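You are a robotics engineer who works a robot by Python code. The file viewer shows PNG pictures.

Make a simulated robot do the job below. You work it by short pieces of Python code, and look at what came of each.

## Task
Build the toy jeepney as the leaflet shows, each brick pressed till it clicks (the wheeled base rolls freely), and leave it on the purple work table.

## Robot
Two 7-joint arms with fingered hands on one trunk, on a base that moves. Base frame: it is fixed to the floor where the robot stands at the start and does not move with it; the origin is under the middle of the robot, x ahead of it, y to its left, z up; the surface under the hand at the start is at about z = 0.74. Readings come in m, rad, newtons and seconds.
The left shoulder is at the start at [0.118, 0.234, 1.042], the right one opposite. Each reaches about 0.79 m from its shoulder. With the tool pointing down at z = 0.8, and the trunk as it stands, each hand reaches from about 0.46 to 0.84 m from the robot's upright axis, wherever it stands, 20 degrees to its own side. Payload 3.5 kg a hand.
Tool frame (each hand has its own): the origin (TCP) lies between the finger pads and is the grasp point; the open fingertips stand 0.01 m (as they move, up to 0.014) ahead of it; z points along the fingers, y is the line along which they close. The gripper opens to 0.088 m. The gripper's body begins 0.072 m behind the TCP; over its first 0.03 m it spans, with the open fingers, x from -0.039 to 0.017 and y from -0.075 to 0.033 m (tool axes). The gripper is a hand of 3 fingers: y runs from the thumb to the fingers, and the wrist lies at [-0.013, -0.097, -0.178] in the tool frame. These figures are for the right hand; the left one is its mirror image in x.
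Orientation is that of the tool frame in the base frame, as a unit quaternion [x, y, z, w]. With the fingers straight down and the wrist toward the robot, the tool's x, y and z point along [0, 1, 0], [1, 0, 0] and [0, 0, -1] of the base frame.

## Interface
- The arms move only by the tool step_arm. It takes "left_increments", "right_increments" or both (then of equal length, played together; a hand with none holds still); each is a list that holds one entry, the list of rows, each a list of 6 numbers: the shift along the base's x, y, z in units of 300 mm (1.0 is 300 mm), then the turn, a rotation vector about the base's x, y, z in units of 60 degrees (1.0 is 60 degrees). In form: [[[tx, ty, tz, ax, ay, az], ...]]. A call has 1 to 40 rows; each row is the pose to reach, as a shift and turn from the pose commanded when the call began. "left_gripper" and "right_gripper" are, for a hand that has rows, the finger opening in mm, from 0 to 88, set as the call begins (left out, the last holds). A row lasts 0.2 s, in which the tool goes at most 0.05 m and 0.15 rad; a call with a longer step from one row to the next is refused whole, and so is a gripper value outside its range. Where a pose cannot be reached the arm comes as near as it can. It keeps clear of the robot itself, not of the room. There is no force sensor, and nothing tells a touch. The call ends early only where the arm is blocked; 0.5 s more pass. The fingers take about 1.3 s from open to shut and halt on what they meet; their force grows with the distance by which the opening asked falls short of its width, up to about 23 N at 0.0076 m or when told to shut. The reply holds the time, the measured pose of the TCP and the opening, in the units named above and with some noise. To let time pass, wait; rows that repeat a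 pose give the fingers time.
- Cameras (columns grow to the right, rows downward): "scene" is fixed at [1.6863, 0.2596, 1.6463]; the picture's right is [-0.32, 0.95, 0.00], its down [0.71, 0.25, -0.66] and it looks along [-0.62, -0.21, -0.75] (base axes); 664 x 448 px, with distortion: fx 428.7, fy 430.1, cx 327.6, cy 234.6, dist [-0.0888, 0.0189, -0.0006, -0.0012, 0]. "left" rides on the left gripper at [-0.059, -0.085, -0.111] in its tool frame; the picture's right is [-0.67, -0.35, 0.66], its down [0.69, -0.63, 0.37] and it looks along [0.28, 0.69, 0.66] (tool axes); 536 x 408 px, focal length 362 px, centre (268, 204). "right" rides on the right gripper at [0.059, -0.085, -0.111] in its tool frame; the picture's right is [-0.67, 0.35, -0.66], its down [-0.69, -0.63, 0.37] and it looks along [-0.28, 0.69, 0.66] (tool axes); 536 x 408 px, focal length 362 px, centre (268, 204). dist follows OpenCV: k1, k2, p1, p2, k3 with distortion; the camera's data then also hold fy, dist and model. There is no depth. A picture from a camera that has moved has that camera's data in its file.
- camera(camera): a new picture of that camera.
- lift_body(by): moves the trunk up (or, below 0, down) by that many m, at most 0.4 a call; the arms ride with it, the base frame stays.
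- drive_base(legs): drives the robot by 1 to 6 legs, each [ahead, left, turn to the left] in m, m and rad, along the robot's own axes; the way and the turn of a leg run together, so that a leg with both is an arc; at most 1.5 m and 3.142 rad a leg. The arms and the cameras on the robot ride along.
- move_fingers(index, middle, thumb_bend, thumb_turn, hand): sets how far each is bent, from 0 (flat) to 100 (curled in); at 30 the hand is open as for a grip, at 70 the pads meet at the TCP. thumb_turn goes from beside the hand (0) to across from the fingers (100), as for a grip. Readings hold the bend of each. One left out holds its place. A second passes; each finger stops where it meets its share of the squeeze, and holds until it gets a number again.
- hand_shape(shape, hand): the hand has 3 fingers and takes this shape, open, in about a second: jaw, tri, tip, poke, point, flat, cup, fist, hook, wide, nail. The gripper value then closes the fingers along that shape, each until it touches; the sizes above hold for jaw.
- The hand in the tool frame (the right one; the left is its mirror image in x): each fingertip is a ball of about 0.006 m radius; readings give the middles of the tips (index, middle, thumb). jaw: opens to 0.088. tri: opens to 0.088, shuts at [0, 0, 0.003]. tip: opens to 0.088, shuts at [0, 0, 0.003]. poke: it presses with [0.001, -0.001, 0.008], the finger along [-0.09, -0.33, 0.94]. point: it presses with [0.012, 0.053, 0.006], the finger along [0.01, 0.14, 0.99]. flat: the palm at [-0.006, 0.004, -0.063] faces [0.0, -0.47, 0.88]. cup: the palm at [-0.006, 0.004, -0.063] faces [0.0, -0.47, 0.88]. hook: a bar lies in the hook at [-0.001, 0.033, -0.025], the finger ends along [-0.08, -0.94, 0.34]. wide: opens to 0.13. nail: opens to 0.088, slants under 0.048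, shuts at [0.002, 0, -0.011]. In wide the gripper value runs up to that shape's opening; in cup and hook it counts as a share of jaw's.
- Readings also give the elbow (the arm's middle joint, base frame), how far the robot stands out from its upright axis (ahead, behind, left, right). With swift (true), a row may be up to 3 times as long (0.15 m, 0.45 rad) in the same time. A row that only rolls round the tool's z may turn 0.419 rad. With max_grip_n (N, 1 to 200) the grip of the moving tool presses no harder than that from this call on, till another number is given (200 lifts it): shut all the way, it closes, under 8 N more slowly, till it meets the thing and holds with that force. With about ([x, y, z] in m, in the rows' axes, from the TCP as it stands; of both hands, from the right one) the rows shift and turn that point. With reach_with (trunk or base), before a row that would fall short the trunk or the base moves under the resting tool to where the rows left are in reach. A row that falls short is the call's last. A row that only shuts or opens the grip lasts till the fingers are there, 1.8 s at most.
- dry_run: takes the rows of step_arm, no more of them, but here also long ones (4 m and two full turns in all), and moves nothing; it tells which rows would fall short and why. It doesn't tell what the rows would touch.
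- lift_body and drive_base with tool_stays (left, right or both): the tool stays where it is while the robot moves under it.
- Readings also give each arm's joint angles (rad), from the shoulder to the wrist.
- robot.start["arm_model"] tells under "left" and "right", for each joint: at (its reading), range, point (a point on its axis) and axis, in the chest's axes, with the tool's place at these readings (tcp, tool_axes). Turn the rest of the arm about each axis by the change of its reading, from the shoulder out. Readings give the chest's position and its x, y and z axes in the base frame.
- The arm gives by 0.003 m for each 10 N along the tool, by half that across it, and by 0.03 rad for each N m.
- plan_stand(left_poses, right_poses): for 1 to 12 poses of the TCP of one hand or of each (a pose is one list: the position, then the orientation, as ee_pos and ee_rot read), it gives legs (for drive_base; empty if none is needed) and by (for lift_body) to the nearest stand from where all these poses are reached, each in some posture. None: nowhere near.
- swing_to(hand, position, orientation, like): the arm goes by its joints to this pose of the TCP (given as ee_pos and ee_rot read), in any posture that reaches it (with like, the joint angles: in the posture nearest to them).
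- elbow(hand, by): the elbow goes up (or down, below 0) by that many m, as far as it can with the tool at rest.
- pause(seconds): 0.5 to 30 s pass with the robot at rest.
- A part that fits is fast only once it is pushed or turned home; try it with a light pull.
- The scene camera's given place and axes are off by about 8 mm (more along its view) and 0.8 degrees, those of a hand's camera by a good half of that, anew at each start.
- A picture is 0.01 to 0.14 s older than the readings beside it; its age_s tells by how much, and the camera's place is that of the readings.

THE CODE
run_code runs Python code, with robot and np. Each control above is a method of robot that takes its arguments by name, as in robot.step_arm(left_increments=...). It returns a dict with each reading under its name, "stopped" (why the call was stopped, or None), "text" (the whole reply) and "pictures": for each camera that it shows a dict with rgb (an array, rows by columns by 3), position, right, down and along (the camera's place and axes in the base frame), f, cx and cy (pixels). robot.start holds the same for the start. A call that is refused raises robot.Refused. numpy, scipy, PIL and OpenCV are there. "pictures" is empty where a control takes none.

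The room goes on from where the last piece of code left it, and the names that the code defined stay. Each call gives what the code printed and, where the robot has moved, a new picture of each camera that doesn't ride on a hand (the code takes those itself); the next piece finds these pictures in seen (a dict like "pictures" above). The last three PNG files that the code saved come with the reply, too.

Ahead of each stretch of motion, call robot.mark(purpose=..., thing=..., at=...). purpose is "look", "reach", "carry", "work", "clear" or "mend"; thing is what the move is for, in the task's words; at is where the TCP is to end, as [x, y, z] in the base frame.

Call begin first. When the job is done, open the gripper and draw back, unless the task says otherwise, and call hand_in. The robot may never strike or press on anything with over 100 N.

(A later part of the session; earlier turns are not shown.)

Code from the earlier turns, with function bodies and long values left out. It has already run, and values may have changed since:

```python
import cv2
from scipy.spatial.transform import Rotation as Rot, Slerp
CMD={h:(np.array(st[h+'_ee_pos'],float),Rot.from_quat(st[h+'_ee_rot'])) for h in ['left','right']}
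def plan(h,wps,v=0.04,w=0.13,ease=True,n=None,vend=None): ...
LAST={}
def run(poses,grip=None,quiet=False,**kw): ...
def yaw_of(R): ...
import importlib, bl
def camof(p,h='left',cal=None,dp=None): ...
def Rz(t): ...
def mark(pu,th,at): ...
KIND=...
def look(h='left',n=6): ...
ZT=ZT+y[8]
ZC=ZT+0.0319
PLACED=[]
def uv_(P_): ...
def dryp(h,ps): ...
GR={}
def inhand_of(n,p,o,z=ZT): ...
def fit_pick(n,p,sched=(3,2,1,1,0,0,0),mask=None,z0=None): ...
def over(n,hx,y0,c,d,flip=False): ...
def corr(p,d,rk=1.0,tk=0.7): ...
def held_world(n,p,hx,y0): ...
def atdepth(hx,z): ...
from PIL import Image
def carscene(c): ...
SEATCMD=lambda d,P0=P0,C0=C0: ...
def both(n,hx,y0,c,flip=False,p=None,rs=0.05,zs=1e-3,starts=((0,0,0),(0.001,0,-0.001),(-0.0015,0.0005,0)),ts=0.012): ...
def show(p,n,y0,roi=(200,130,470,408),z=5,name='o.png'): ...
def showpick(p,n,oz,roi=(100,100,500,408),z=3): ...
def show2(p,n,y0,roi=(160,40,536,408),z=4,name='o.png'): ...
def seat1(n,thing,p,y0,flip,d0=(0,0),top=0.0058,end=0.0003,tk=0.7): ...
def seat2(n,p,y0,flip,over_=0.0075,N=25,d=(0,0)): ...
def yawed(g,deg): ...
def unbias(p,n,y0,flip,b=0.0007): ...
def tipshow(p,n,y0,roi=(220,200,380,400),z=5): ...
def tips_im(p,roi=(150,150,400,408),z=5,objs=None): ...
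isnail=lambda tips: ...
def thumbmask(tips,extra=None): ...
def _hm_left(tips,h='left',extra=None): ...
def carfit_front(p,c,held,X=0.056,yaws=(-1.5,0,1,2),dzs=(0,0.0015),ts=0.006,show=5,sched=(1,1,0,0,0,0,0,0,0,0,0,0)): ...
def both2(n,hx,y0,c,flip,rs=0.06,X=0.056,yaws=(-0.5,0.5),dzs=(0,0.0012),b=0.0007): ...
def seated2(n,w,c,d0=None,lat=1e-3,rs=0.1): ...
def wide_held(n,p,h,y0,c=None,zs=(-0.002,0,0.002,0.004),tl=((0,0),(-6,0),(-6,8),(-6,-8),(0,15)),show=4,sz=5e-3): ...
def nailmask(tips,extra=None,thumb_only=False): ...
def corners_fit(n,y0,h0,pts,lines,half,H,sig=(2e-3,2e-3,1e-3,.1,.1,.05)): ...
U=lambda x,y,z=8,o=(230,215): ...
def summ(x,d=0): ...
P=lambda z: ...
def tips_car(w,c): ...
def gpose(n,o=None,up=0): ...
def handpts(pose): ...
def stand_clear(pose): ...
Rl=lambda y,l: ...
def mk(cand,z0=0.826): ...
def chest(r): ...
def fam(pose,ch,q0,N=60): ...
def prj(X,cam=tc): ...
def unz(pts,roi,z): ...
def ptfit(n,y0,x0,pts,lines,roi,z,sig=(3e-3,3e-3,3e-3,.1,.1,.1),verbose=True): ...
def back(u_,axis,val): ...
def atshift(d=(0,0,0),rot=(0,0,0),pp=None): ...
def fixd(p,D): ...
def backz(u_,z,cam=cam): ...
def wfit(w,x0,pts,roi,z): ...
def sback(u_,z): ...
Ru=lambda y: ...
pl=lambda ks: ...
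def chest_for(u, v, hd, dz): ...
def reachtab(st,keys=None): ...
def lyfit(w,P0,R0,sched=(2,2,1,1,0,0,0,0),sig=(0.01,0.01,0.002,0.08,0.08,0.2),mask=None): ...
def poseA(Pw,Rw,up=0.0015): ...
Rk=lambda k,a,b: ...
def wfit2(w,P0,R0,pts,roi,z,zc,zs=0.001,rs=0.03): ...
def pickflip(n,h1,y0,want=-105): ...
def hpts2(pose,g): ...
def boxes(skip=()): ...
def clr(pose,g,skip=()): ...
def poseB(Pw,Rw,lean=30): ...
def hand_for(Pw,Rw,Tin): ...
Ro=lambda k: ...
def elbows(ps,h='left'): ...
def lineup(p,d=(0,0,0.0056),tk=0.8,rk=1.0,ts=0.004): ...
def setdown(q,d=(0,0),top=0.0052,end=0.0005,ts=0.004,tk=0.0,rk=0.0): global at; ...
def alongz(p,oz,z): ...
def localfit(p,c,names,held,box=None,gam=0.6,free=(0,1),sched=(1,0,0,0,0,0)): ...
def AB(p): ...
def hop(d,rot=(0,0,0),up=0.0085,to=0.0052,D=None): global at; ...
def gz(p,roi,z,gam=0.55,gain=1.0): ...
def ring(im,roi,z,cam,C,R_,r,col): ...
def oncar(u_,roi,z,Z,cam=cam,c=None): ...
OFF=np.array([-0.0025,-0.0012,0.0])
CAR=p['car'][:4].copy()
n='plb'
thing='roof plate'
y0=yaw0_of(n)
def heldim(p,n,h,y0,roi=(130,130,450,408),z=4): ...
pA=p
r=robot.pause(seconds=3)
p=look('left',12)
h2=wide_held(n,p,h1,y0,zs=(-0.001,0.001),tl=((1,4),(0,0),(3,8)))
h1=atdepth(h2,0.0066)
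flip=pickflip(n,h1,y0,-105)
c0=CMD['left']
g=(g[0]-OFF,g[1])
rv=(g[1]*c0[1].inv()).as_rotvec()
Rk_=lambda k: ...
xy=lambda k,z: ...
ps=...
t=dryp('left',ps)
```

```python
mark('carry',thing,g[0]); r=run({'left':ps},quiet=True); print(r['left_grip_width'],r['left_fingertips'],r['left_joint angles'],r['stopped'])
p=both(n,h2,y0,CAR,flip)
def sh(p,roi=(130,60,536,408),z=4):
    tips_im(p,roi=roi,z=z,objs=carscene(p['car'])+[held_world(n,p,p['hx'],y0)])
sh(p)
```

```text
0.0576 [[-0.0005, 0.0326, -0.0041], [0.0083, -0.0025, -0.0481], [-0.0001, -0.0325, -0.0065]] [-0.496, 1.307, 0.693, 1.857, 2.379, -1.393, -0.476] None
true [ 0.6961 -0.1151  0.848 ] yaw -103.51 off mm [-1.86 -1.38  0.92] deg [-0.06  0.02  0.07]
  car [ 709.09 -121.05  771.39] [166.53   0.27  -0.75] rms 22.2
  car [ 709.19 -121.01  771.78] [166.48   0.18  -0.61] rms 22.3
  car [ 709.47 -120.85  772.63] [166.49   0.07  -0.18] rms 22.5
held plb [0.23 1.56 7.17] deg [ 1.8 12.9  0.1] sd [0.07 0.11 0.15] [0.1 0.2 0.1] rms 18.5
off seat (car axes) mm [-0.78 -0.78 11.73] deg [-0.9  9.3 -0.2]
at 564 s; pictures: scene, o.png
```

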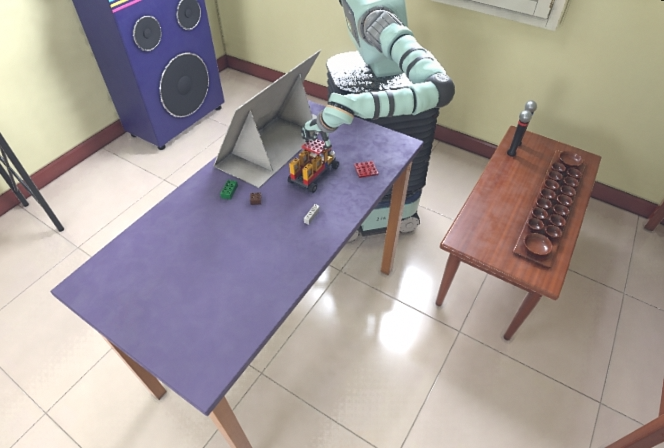

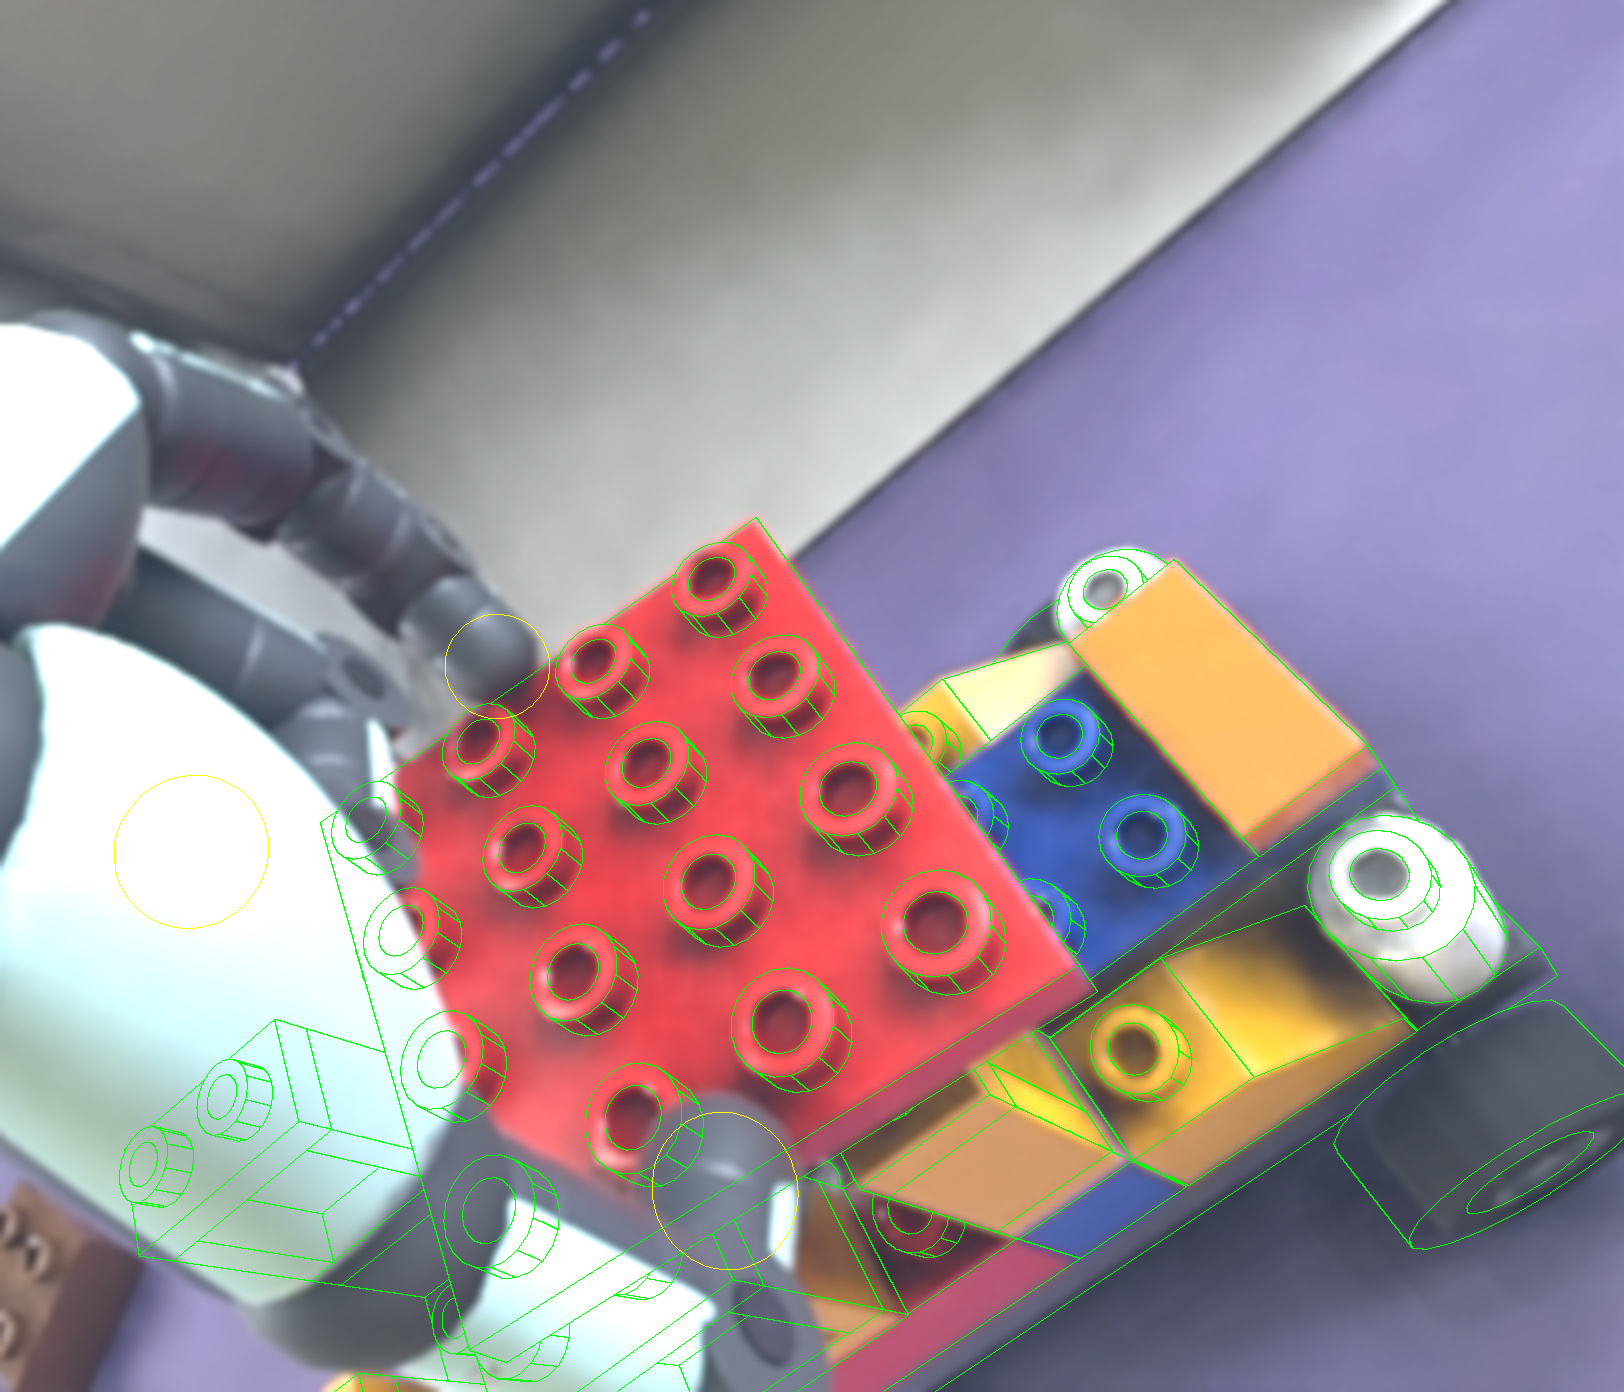

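```python
p=both(n,p['hx'],y0,CAR,flip,p=p,ts=0.004)
w2_=corr(p,(0,0,0.0066),tk=0.93,rk=1.0); c0=CMD['left']; print((w2_[0]-c0[0])*1e3)
ps=plan('left',[w2_],n=2,ease=False); print(dryp('left',ps))
mark('carry',thing,w2_[0]); r=run({'left':ps},quiet=True); print(r['left_grip_width'],r['left_fingertips'],r['stopped'])
p=both(n,p['hx'],y0,p['car'],flip,ts=0.004); sh(p)
```

```text
car [ 709.32 -120.97  771.99] [166.57   0.21  -0.37] rms 22.3
  car [ 709.39 -120.95  772.28] [166.53   0.18  -0.28] rms 22.5
  car [ 709.46 -120.9   772.47] [166.52   0.1   -0.18] rms 22.5
held plb [0.23 1.54 7.14] deg [ 1.8 13.   0.1] sd [0.07 0.12 0.15] [0.2 0.2 0.1] rms 18.5
off seat (car axes) mm [-1.03 -0.75 11.25] deg [-0.8  9.  -0.2]
[-0.1621 -0.6346 -4.7909]
every row is in reach
0.0576 [[-0.0005, 0.0326, -0.0041], [0.0083, -0.0025, -0.0481], [-0.0001, -0.0325, -0.0065]] None
true [ 0.6965 -0.1149  0.8414] yaw -103.31 off mm [-1.34 -0.56 -0.91] deg [-0.12  0.06 -0.13]
  car [ 709.47 -120.41  770.46] [166.62   0.23  -0.31] rms 21.8
  car [ 709.5  -120.33  770.67] [166.47   0.03  -0.5 ] rms 22.0
  car [ 709.64 -120.27  771.03] [166.49   0.01  -0.31] rms 22.0
held plb [0.41 1.71 7.41] deg [ 1.7 13.8  0.1] sd [0.07 0.12 0.15] [0.2 0.2 0.1] rms 19.0
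off seat (car axes) mm [-0.5  -0.16  6.01] deg [ 0.2  1.4 -0.2]
at 564 s; pictures: scene, o.png
```

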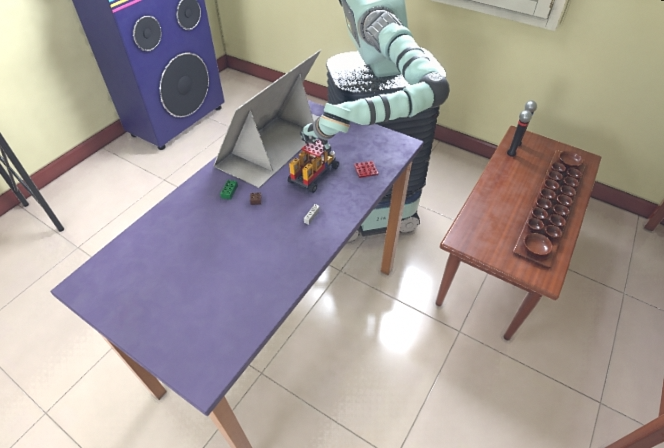

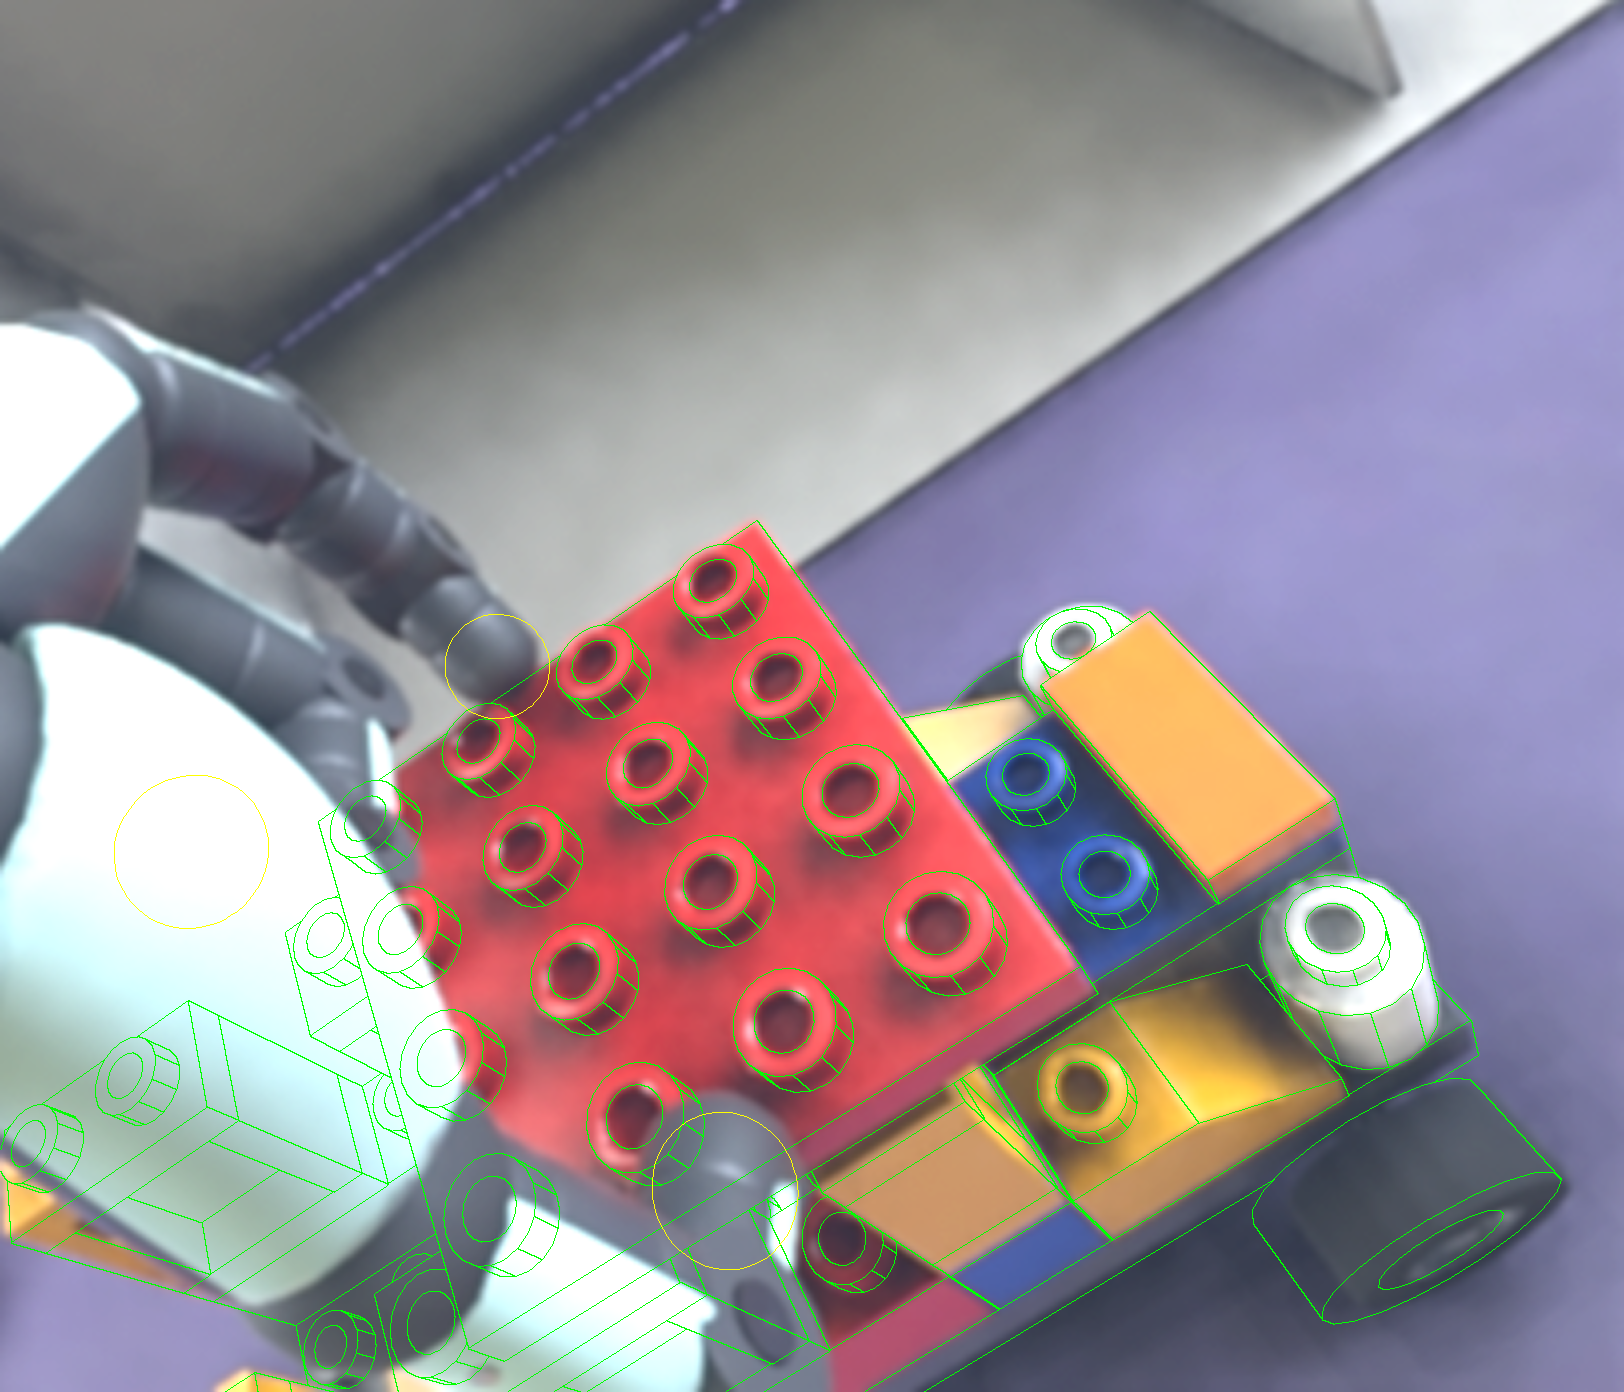

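```python
def sbs(p,roi,z,objs=None,name='o.png',gam=1.0):
    objs=objs or carscene(p['car'])+[held_world(n,p,p['hx'],y0)]
    x0,y0_,x1,y1=roi; im=cv2.resize(p['rgb'][y0_:y1,x0:x1],None,fx=z,fy=z,interpolation=cv2.INTER_CUBIC)
    im=(255*(im/255.)**gam).astype(np.uint8); im2=im.copy()
    lab=bl.render(camof(p),objs,roi,{},z); e=np.zeros(lab.shape,bool); e[1:]|=lab[1:]!=lab[:-1]; e[:,1:]|=lab[:,1:]!=lab[:,:-1]; im2[e]=(0,255,0)
    Image.fromarray(np.hstack([im,im2])).save(name)
sbs(p,(320,230,420,340),8)
```

```text
at 564 s; pictures: o.png
```

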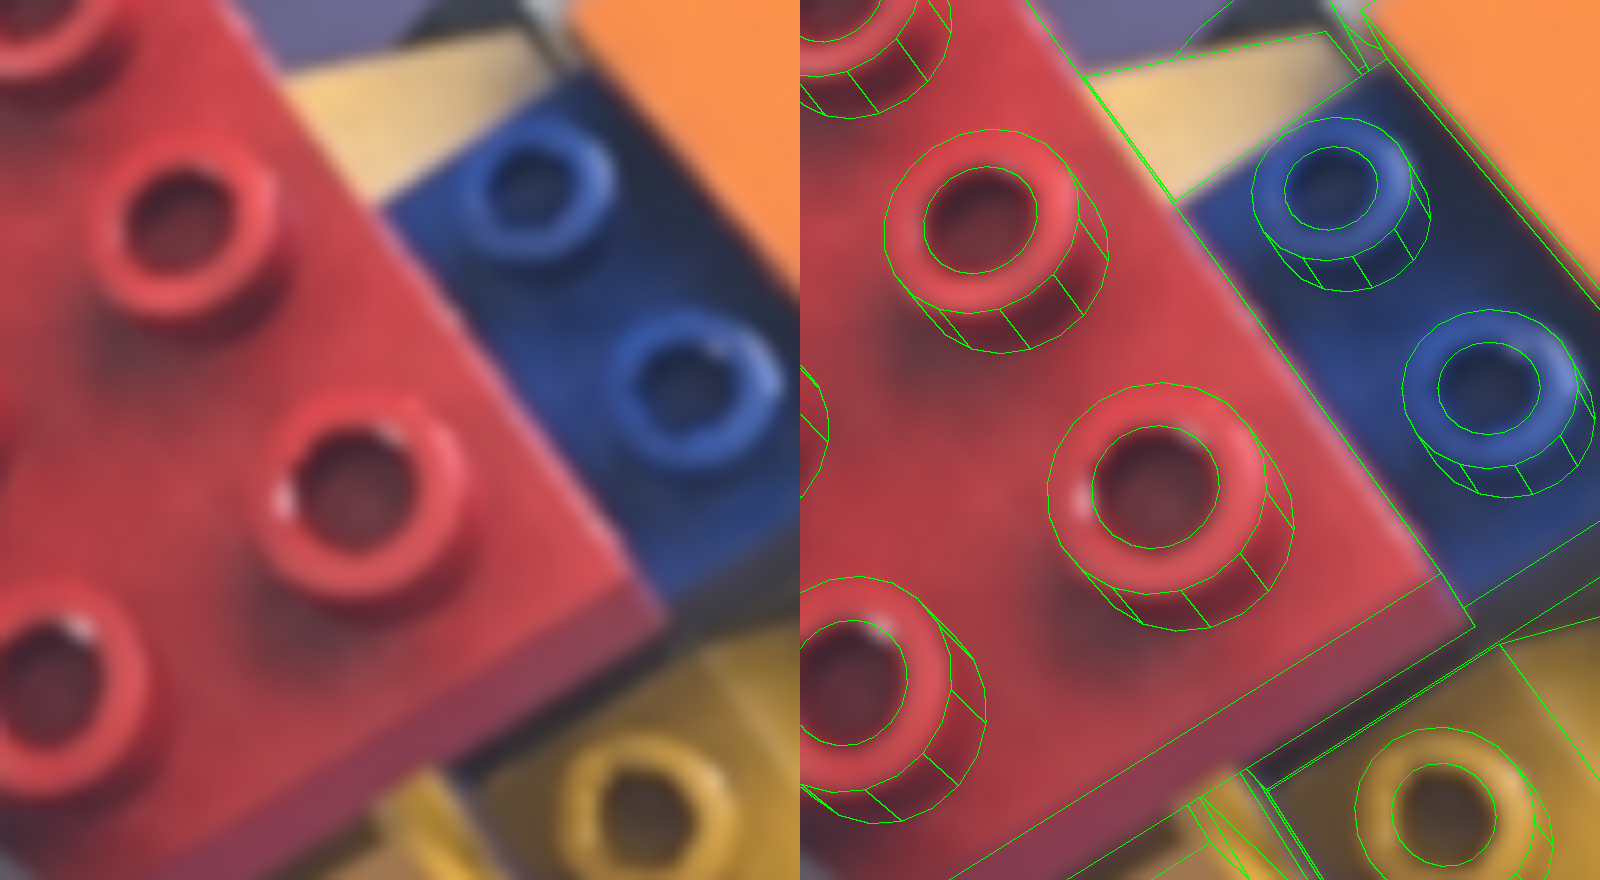

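```python
sbs(p,(318,310,418,408),8,gam=0.8)
x=localfit(p,p['car'],['screen'],(n,p['hx'],y0))
x=localfit(p,p['car'],['screen'],(n,p['hx'],y0),box=(320,320,385,365))
```

```text
['screen'] [-0.44  0.14] sd [0.04 0.05] rms 8.5 px 2181
['screen'] [-0.47  0.19] sd [0.04 0.1 ] rms 3.8 px 1125
at 564 s; pictures: o.png
```

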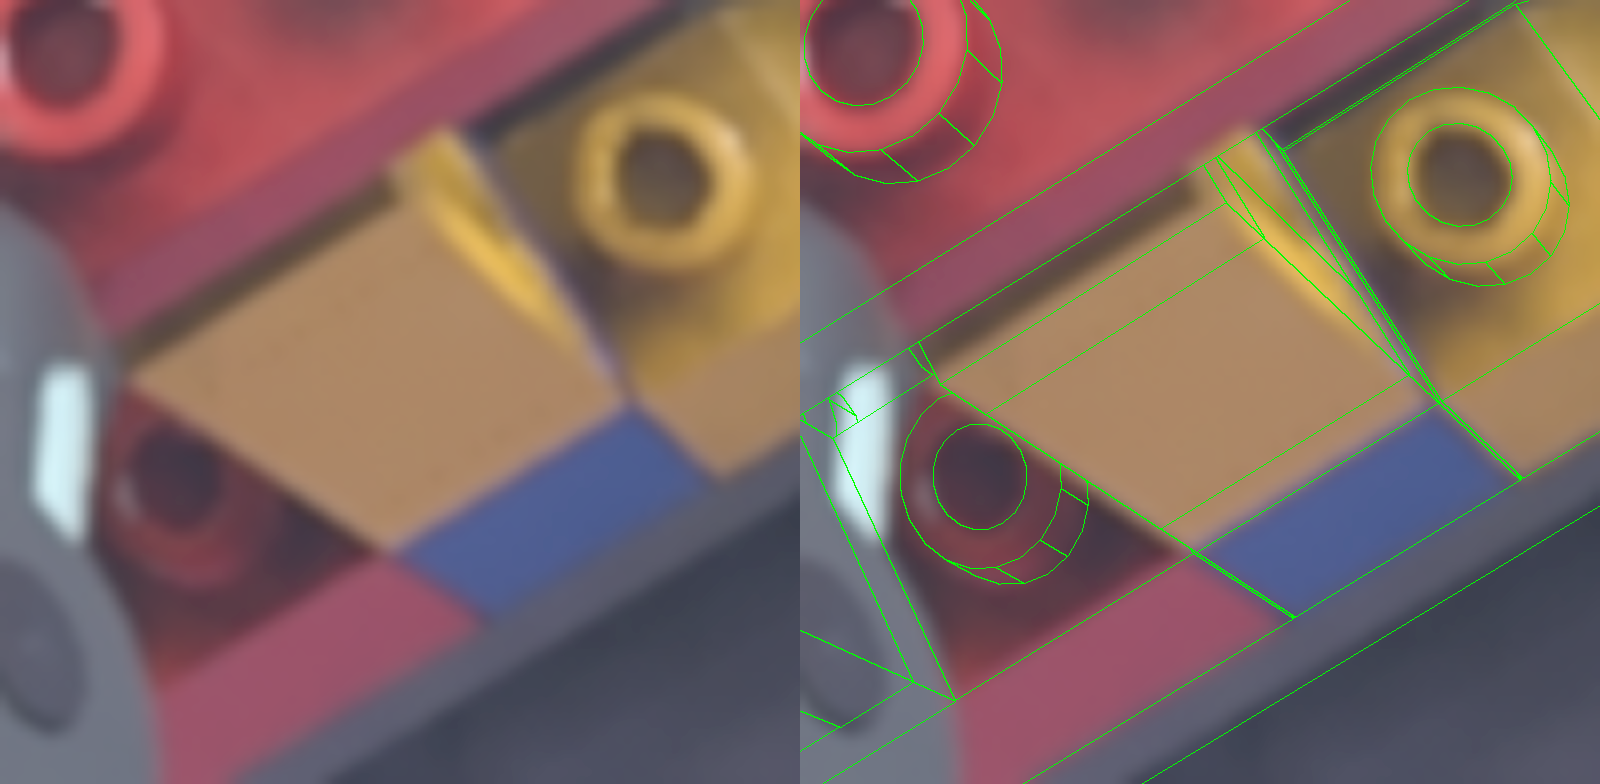

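```python
ref=corr(p,[-0.0005,0.00025,0],tk=0.0,rk=0.0); Rc=Rz(p['car'][3]); LAST['at']=at=lambda d,ref=ref,Rc=Rc:(ref[0]+Rc@np.array(d),ref[1])
mark('work',thing,ref[0]); r=run({'left':[at([0,0,0.0054]),at([0,0,0.0036]),at([0,0,0.0015])]},quiet=True); print(r['left_grip_width'],r['left_fingertips'],r['stopped'])
p=both(n,p['hx'],y0,p['car'],flip,ts=0.004); x=localfit(p,p['car'],['screen'],(n,p['hx'],y0),box=(320,320,385,365)); sbs(p,(318,290,418,400),8,gam=0.8)
```

```text
0.0571 [[-0.0003, 0.0314, -0.0046], [0.0083, -0.0025, -0.0481], [-0.0001, -0.0325, -0.0065]] None
true [ 0.6955 -0.1165  0.8394] yaw -103.35 off mm [-2.28 -1.8   1.62] deg [-0.23 -0.09 -0.16]
  car [ 708.74 -121.45  771.01] [166.47   0.17  -0.44] rms 22.1
  car [ 709.   -121.27  771.74] [166.44  -0.02  -0.21] rms 22.3
  car [ 708.87 -121.36  771.33] [166.44   0.02  -0.37] rms 22.3
held plb [0.22 1.47 7.29] deg [ 2.6 12.8 -0.2] sd [0.07 0.12 0.16] [0.2 0.2 0.1] rms 19.7
off seat (car axes) mm [-0.08  0.21  3.59] deg [-0.7  0.6  0.1]
['screen'] [-0.31  0.02] sd [0.06 0.16] rms 4.7 px 1150
at 565 s; pictures: scene, o.png
```

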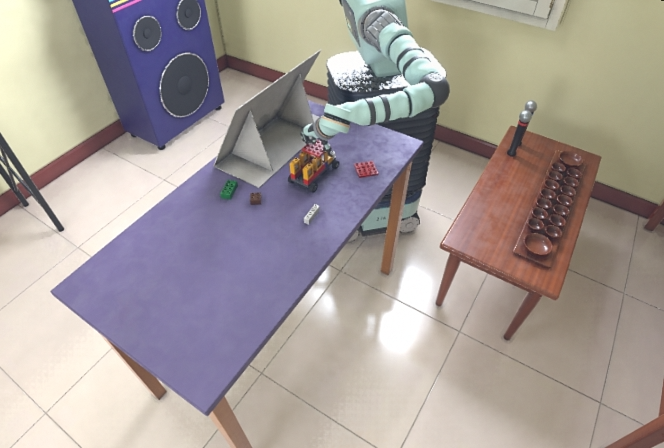

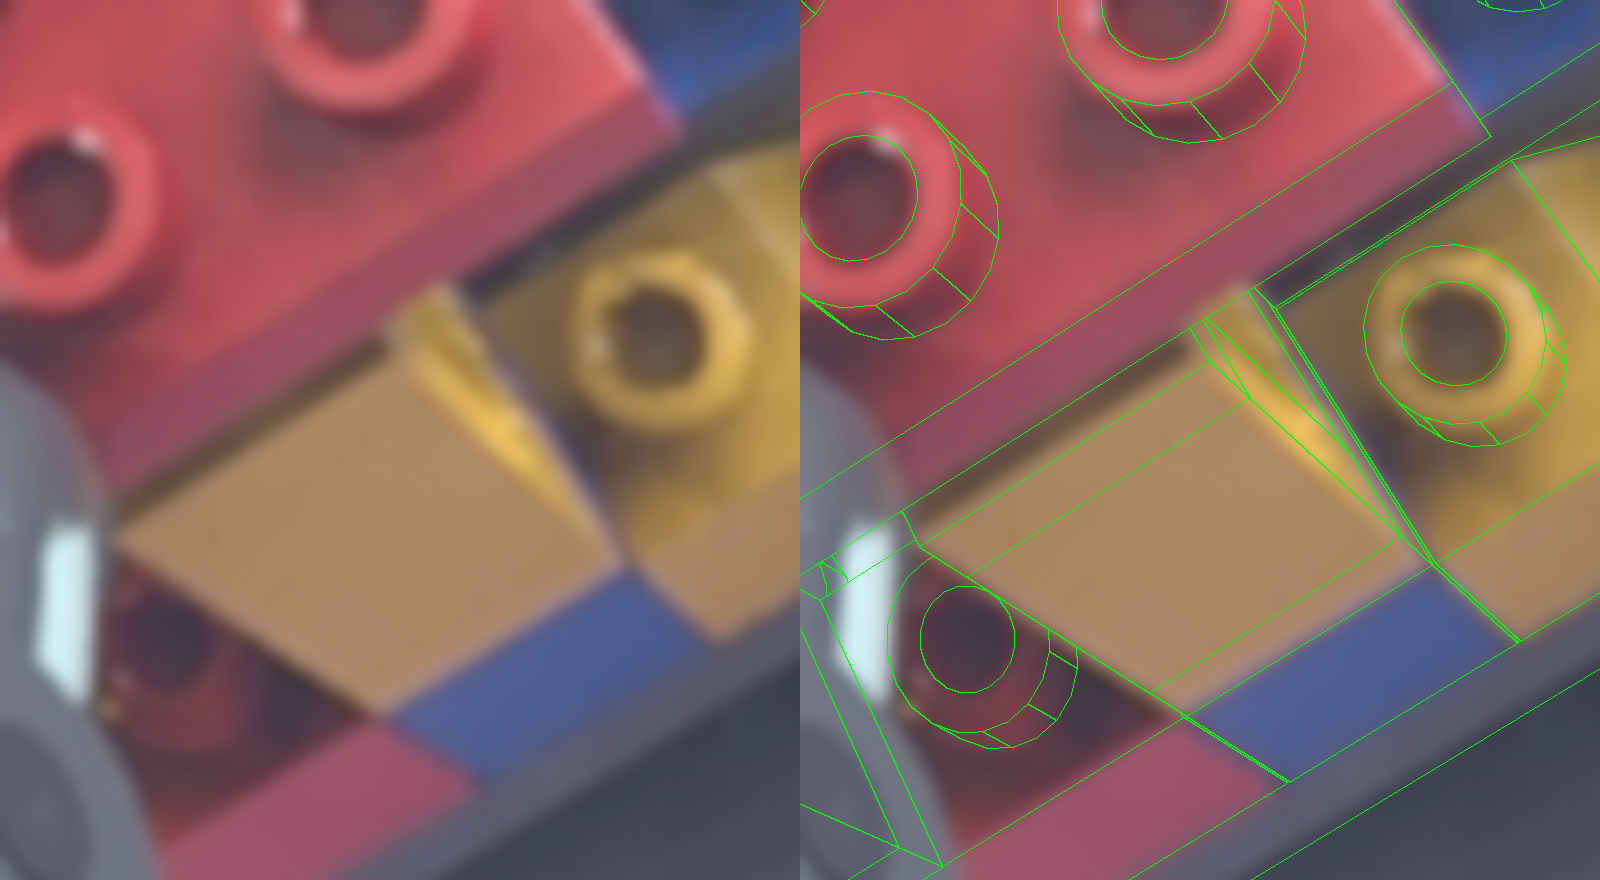

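```python
r=run({'left':[at([0,-0.0001,-0.0012]),at([0,-0.0002,-0.0042])]},quiet=True); print(r['left_grip_width'],r['left_fingertips'],r['stopped'])
p=both(n,p['hx'],y0,p['car'],flip,ts=0.004); x=localfit(p,p['car'],['screen'],(n,p['hx'],y0),box=(320,320,385,365)); sbs(p,(318,290,418,400),8,gam=0.8)
```

```text
0.0564 [[-0.0007, 0.0313, -0.0049], [0.0083, -0.0025, -0.0481], [-0.0013, -0.032, -0.0071]] None
true [ 0.6954 -0.1162  0.8378] yaw -103.34 off mm [-2.39 -1.64  5.68] deg [-0.3  -0.29 -0.15]
  car [ 708.38 -120.83  771.65] [166.61   0.18  -0.33] rms 22.1
  car [ 708.52 -120.73  772.03] [166.55   0.06  -0.3 ] rms 22.3
  car [ 708.6  -120.68  772.32] [166.5    0.01  -0.23] rms 22.3
held plb [-0.06  1.69  6.99] deg [ 2.4 10.7 -0.5] sd [0.04 0.1  0.12] [0.1 0.1 0.1] rms 20.7
off seat (car axes) mm [-0.38  0.58  1.7 ] deg [-0.4 -1.4  0.2]
['screen'] [-0.23 -0.67] sd [0.06 0.26] rms 4.3 px 1210
at 566 s; pictures: scene, o.png
```

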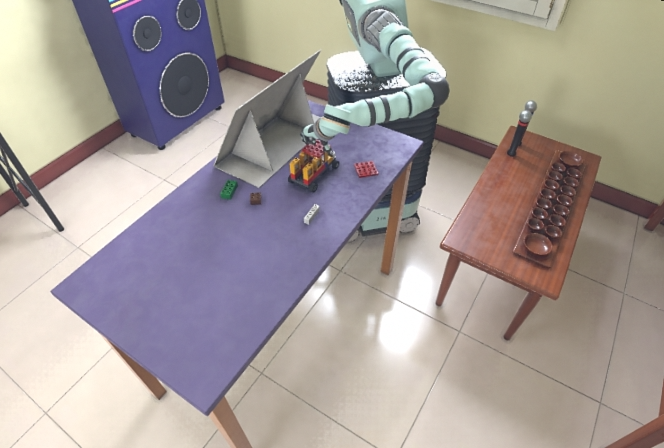

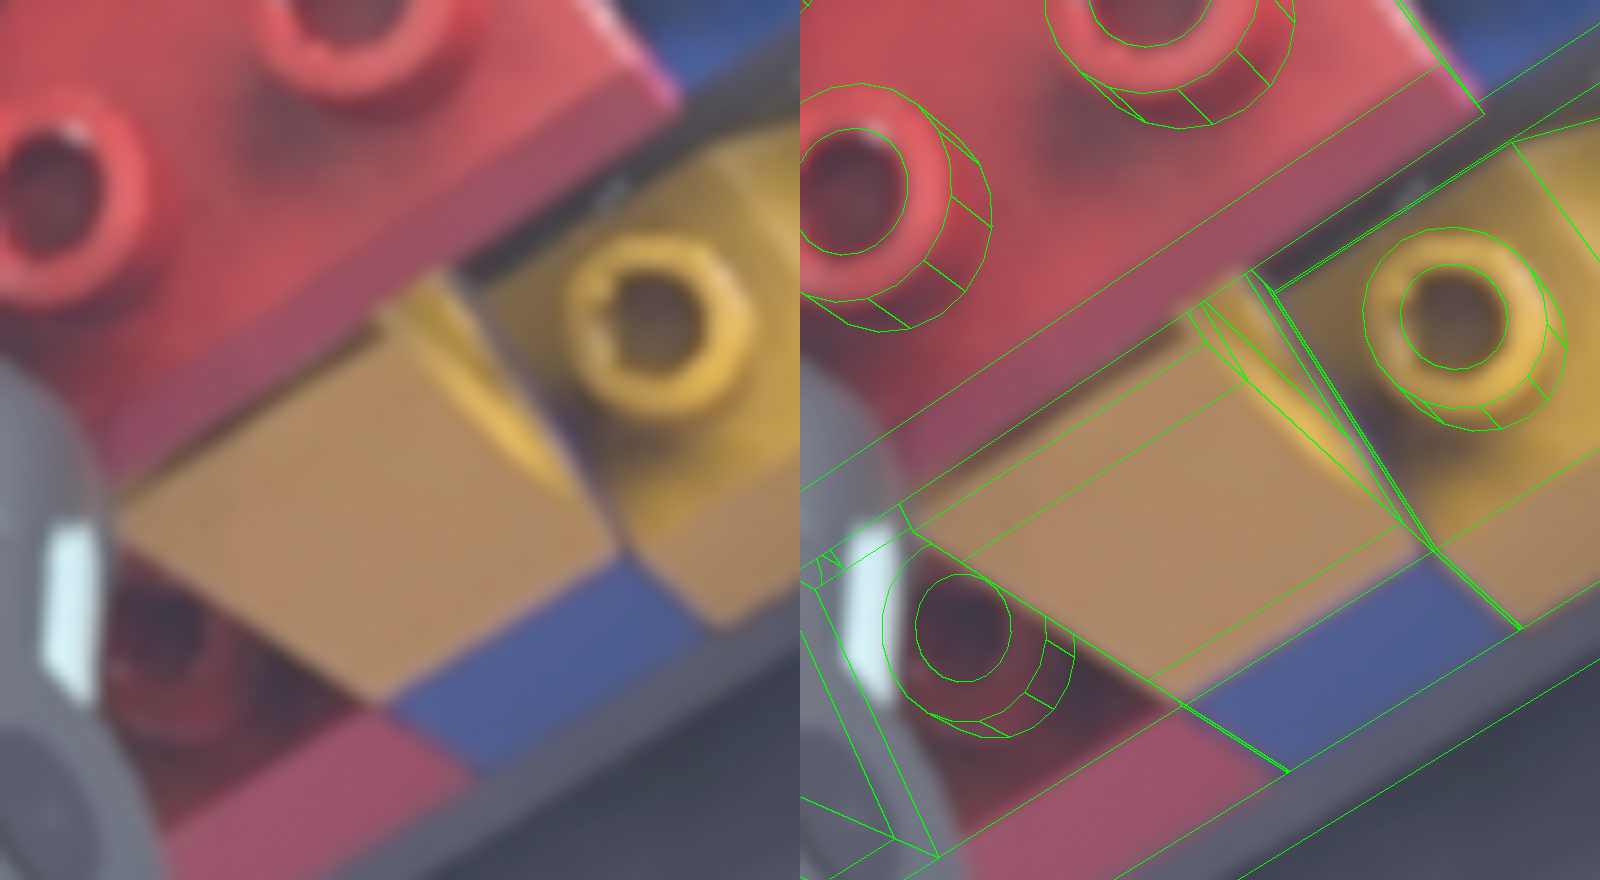

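```python
r=run({'left':[at([0,-0.0003,-0.0075]),at([0,-0.0004,-0.0105])]},quiet=True); print(r['left_grip_width'],r['left_fingertips'],r['stopped'])
p=both(n,p['hx'],y0,p['car'],flip,ts=0.004); x=localfit(p,p['car'],['screen'],(n,p['hx'],y0),box=(320,320,385,365)); sbs(p,(318,290,418,400),8,gam=0.8)
```

```text
0.0559 [[-0.0007, 0.0313, -0.0049], [0.0083, -0.0025, -0.0481], [-0.0009, -0.0339, -0.0076]] None
true [ 0.6955 -0.1166  0.8348] yaw -103.49 off mm [-2.32 -2.25  9.02] deg [-0.39 -0.28 -0.29]
  car [ 708.54 -120.61  770.68] [166.59   0.26  -0.44] rms 22.0
  car [ 708.66 -120.49  771.01] [166.49   0.06  -0.48] rms 22.1
  car [ 708.71 -120.49  771.18] [166.46   0.06  -0.42] rms 22.2
held plb [-0.39  0.71  6.28] deg [ 2.6 12.5 -0.3] sd [0.08 0.13 0.17] [0.2 0.2 0.1] rms 20.6
off seat (car axes) mm [-0.21  0.29  0.42] deg [-0.6  0.5 -0. ]
['screen'] [-0.16 -1.02] sd [0.07 0.24] rms 5.0 px 1114
at 567 s; pictures: scene, o.png
```

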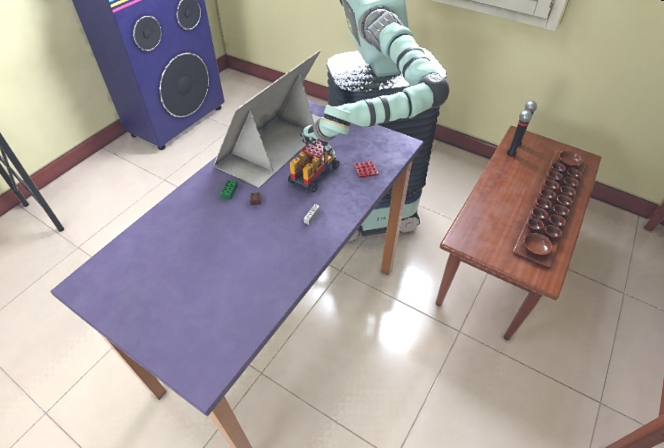

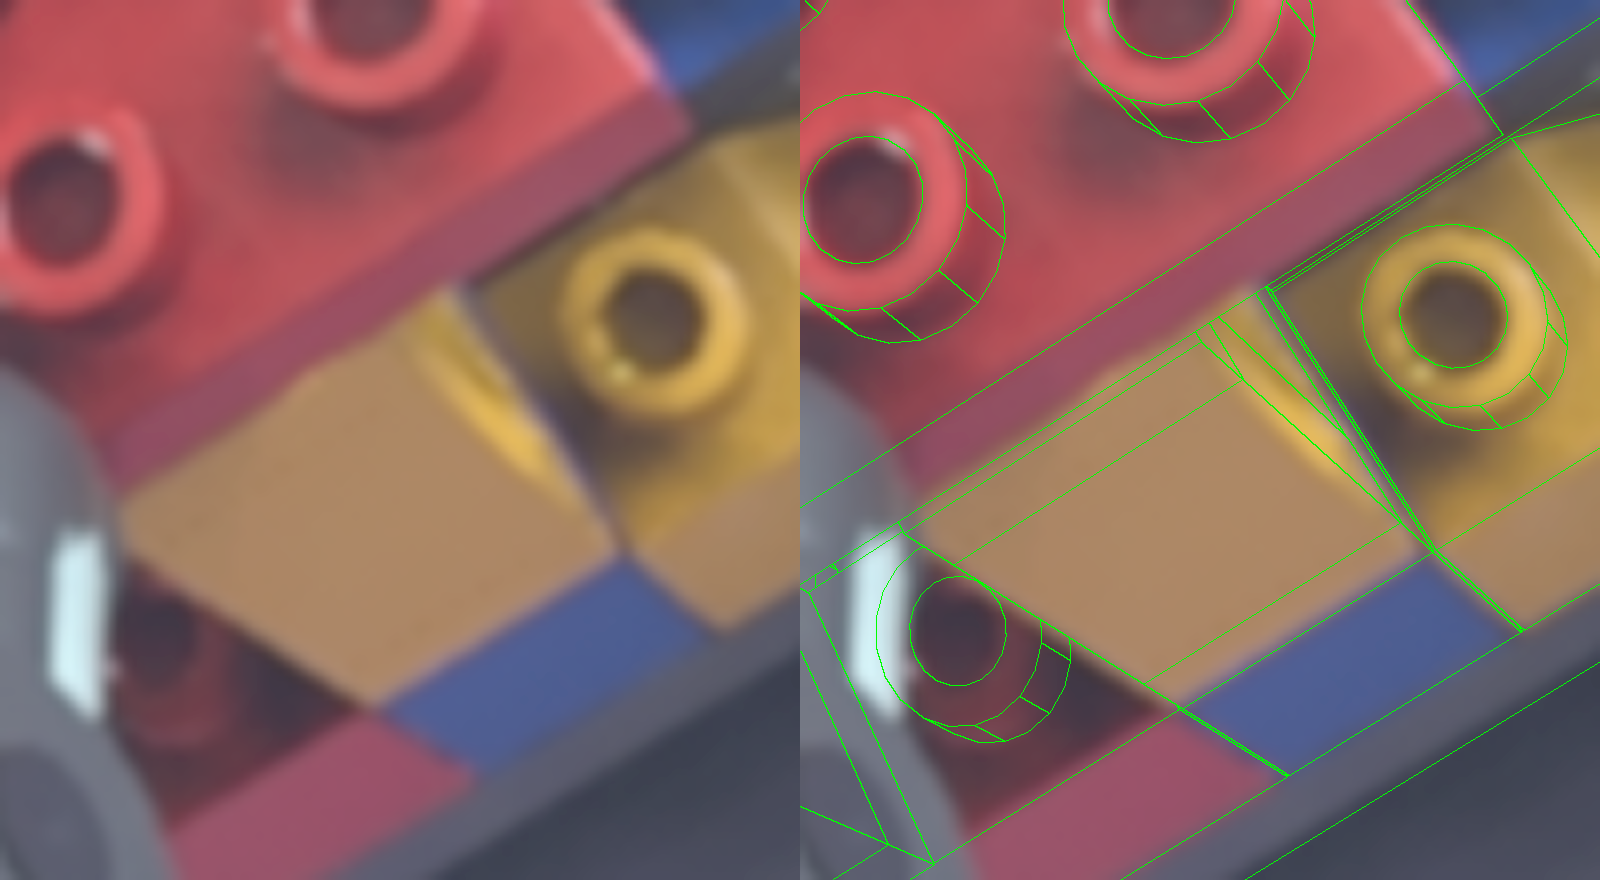

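```python
CAR=p['car'][:4].copy(); CAR[2]=ZC; PLACED.append('plb'); PRESS_plb=p
c0=at([0,-0.0002,-0.001])
for gy in (-90,180):
    GR['pla']=(0,0,0.0055,gy); gp=gpose('pla',up=0.04); gp=(gp[0]-OFF,gp[1]); ya=yaw_of(c0[1]); yb=yaw_of(gp[1])
    rv=(gp[1]*c0[1].inv()).as_rotvec(); Rk_=lambda k: Rot.from_rotvec(rv*k)*c0[1]; xy=lambda k,z: np.r_[(c0[0]*(1-k)+gp[0]*k)[:2],z]
    ps=plan('left',[(c0[0]+[0,0,0.02],None),(xy(0.25,0.868),Rk_(0.3)),(xy(0.68,0.858),Rk_(0.75)),(xy(0.95,0.815),gp[1]),gp,gpose('pla')],v=0.04,w=0.145)
    print(gy,yb,len(ps),dryp('left',ps)); print(elbows(ps)); print([clr(q_,75,('pla',)) for q_ in ps])
```

```text
-90 -58.099733425252374 10 every row is in reach
([(0.52, 0.33, 1.03), (0.5, 0.34, 1.04), (0.46, 0.36, 1.04), (0.43, 0.38, 1.04), (0.39, 0.39, 1.03), (0.35, 0.39, 1.03), (0.31, 0.39, 1.01), (0.29, 0.38, 0.99), (0.28, 0.38, 0.97), (0.28, 0.37, 0.96)], array([-0.84,  0.6 ,  0.74,  2.23,  1.56, -1.03, -0.09]))
['2plb', '13plb', '17plb', '15plb', '13plb', '26plb', '41plb', '38table', '9table', '-4table']
180 -148.09973342525237 10 every row is in reach
([(0.52, 0.33, 1.03), (0.52, 0.33, 1.04), (0.5, 0.34, 1.04), (0.49, 0.35, 1.03), (0.47, 0.36, 1.03), (0.46, 0.36, 1.02), (0.44, 0.37, 1.0), (0.43, 0.37, 0.98), (0.42, 0.36, 0.96), (0.42, 0.36, 0.95)], array([-0.52,  0.95,  0.65,  1.8 ,  2.5 , -2.09, -1.11]))
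['2plb', '14plb', '19plb', '19plb', '29plb', '53plb', '63round1', '38table', '9table', '-4table']
at 567 s; pictures: scene
```

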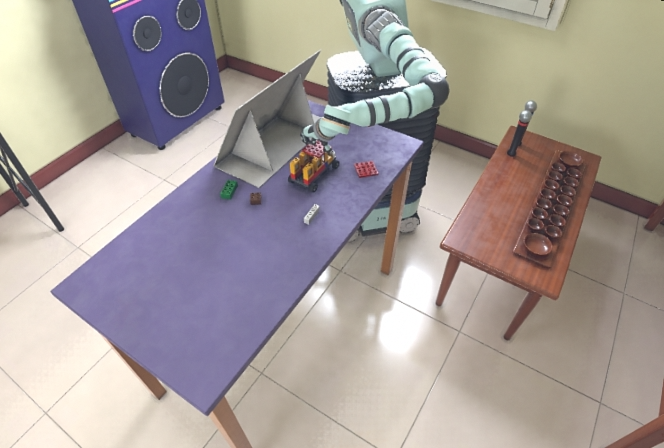

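```python
GR['pla']=(0,0,0.0055,-90)
mark('clear',thing,at([0,0,0.02])[0]); r=run({'left':[at([0,-0.0002,-0.002])]},quiet=True)
n='pla'; c0=CMD['left']; gp=gpose('pla',up=0.032); gp=(gp[0]-OFF,gp[1])
rv=(gp[1]*c0[1].inv()).as_rotvec(); Rk_=lambda k: Rot.from_rotvec(rv*k)*c0[1]; xy=lambda k,z: np.r_[(c0[0]*(1-k)+gp[0]*k)[:2],z]
ps=[(c0[0]+[0,0,0.002],c0[1]),(c0[0]+[0,0,0.007],c0[1])]+plan('left',[(c0[0]+[0,0,0.024],None),(xy(0.25,0.871),Rk_(0.3)),(xy(0.7,0.862),Rk_(0.78)),(xy(0.96,0.815),gp[1]),gp],v=0.04,w=0.145)
t=dryp('left',ps); print(len(ps),t,[clr(q_,75,('pla',)) for q_ in ps])
if 'every' in t:
    mark('reach',thing,gpose(n)[0]); r=run({'left':ps},{'left':75},quiet=True); print(r['left_grip_width'],r['left_fingertips'],r['left_joint angles'],r['stopped'])
    p=look('left',12); o,oz,v=fit_pick(n,p,z0=ZT+p['off'][2]); hx=inhand_of(n,p,oz,oz[3]); print((hx[:3]*1e3).round(2),np.degrees(hx[3:]).round(1))
    tips_im(p,roi=(0,0,536,408),z=3,objs=carscene(np.r_[CAR,0,0])+[(n,KIND[n],np.r_[oz[:2],oz[3]],Rz(oz[2]))])
```

```text
11 every row is in reach ['1plb', '1plb', '7plb', '17plb', '20plb', '18plb', '18plb', '33plb', '45plb', '41table', '28table']
0.0785 [[-0.0006, 0.0435, 0.0038], [0.0081, -0.0034, -0.0403], [0.0001, -0.0442, 0.0024]] [-0.808, 0.536, 0.887, 2.29, 1.679, -1.232, -0.038] None
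true [0.6336 0.0315 0.7766] yaw -58.11 off mm [-2.67  0.18 -0.51] deg [ 0.02  0.35 -0.01]
pla moved mm [0.6 0.4] yaw 31.9 rms 18.6 | free z -0.54 +- 0.16 rms 18.6
[ 0.37  1.39 37.52] [-0.2  0.3 -0. ]
at 571 s; pictures: scene, o.png
```

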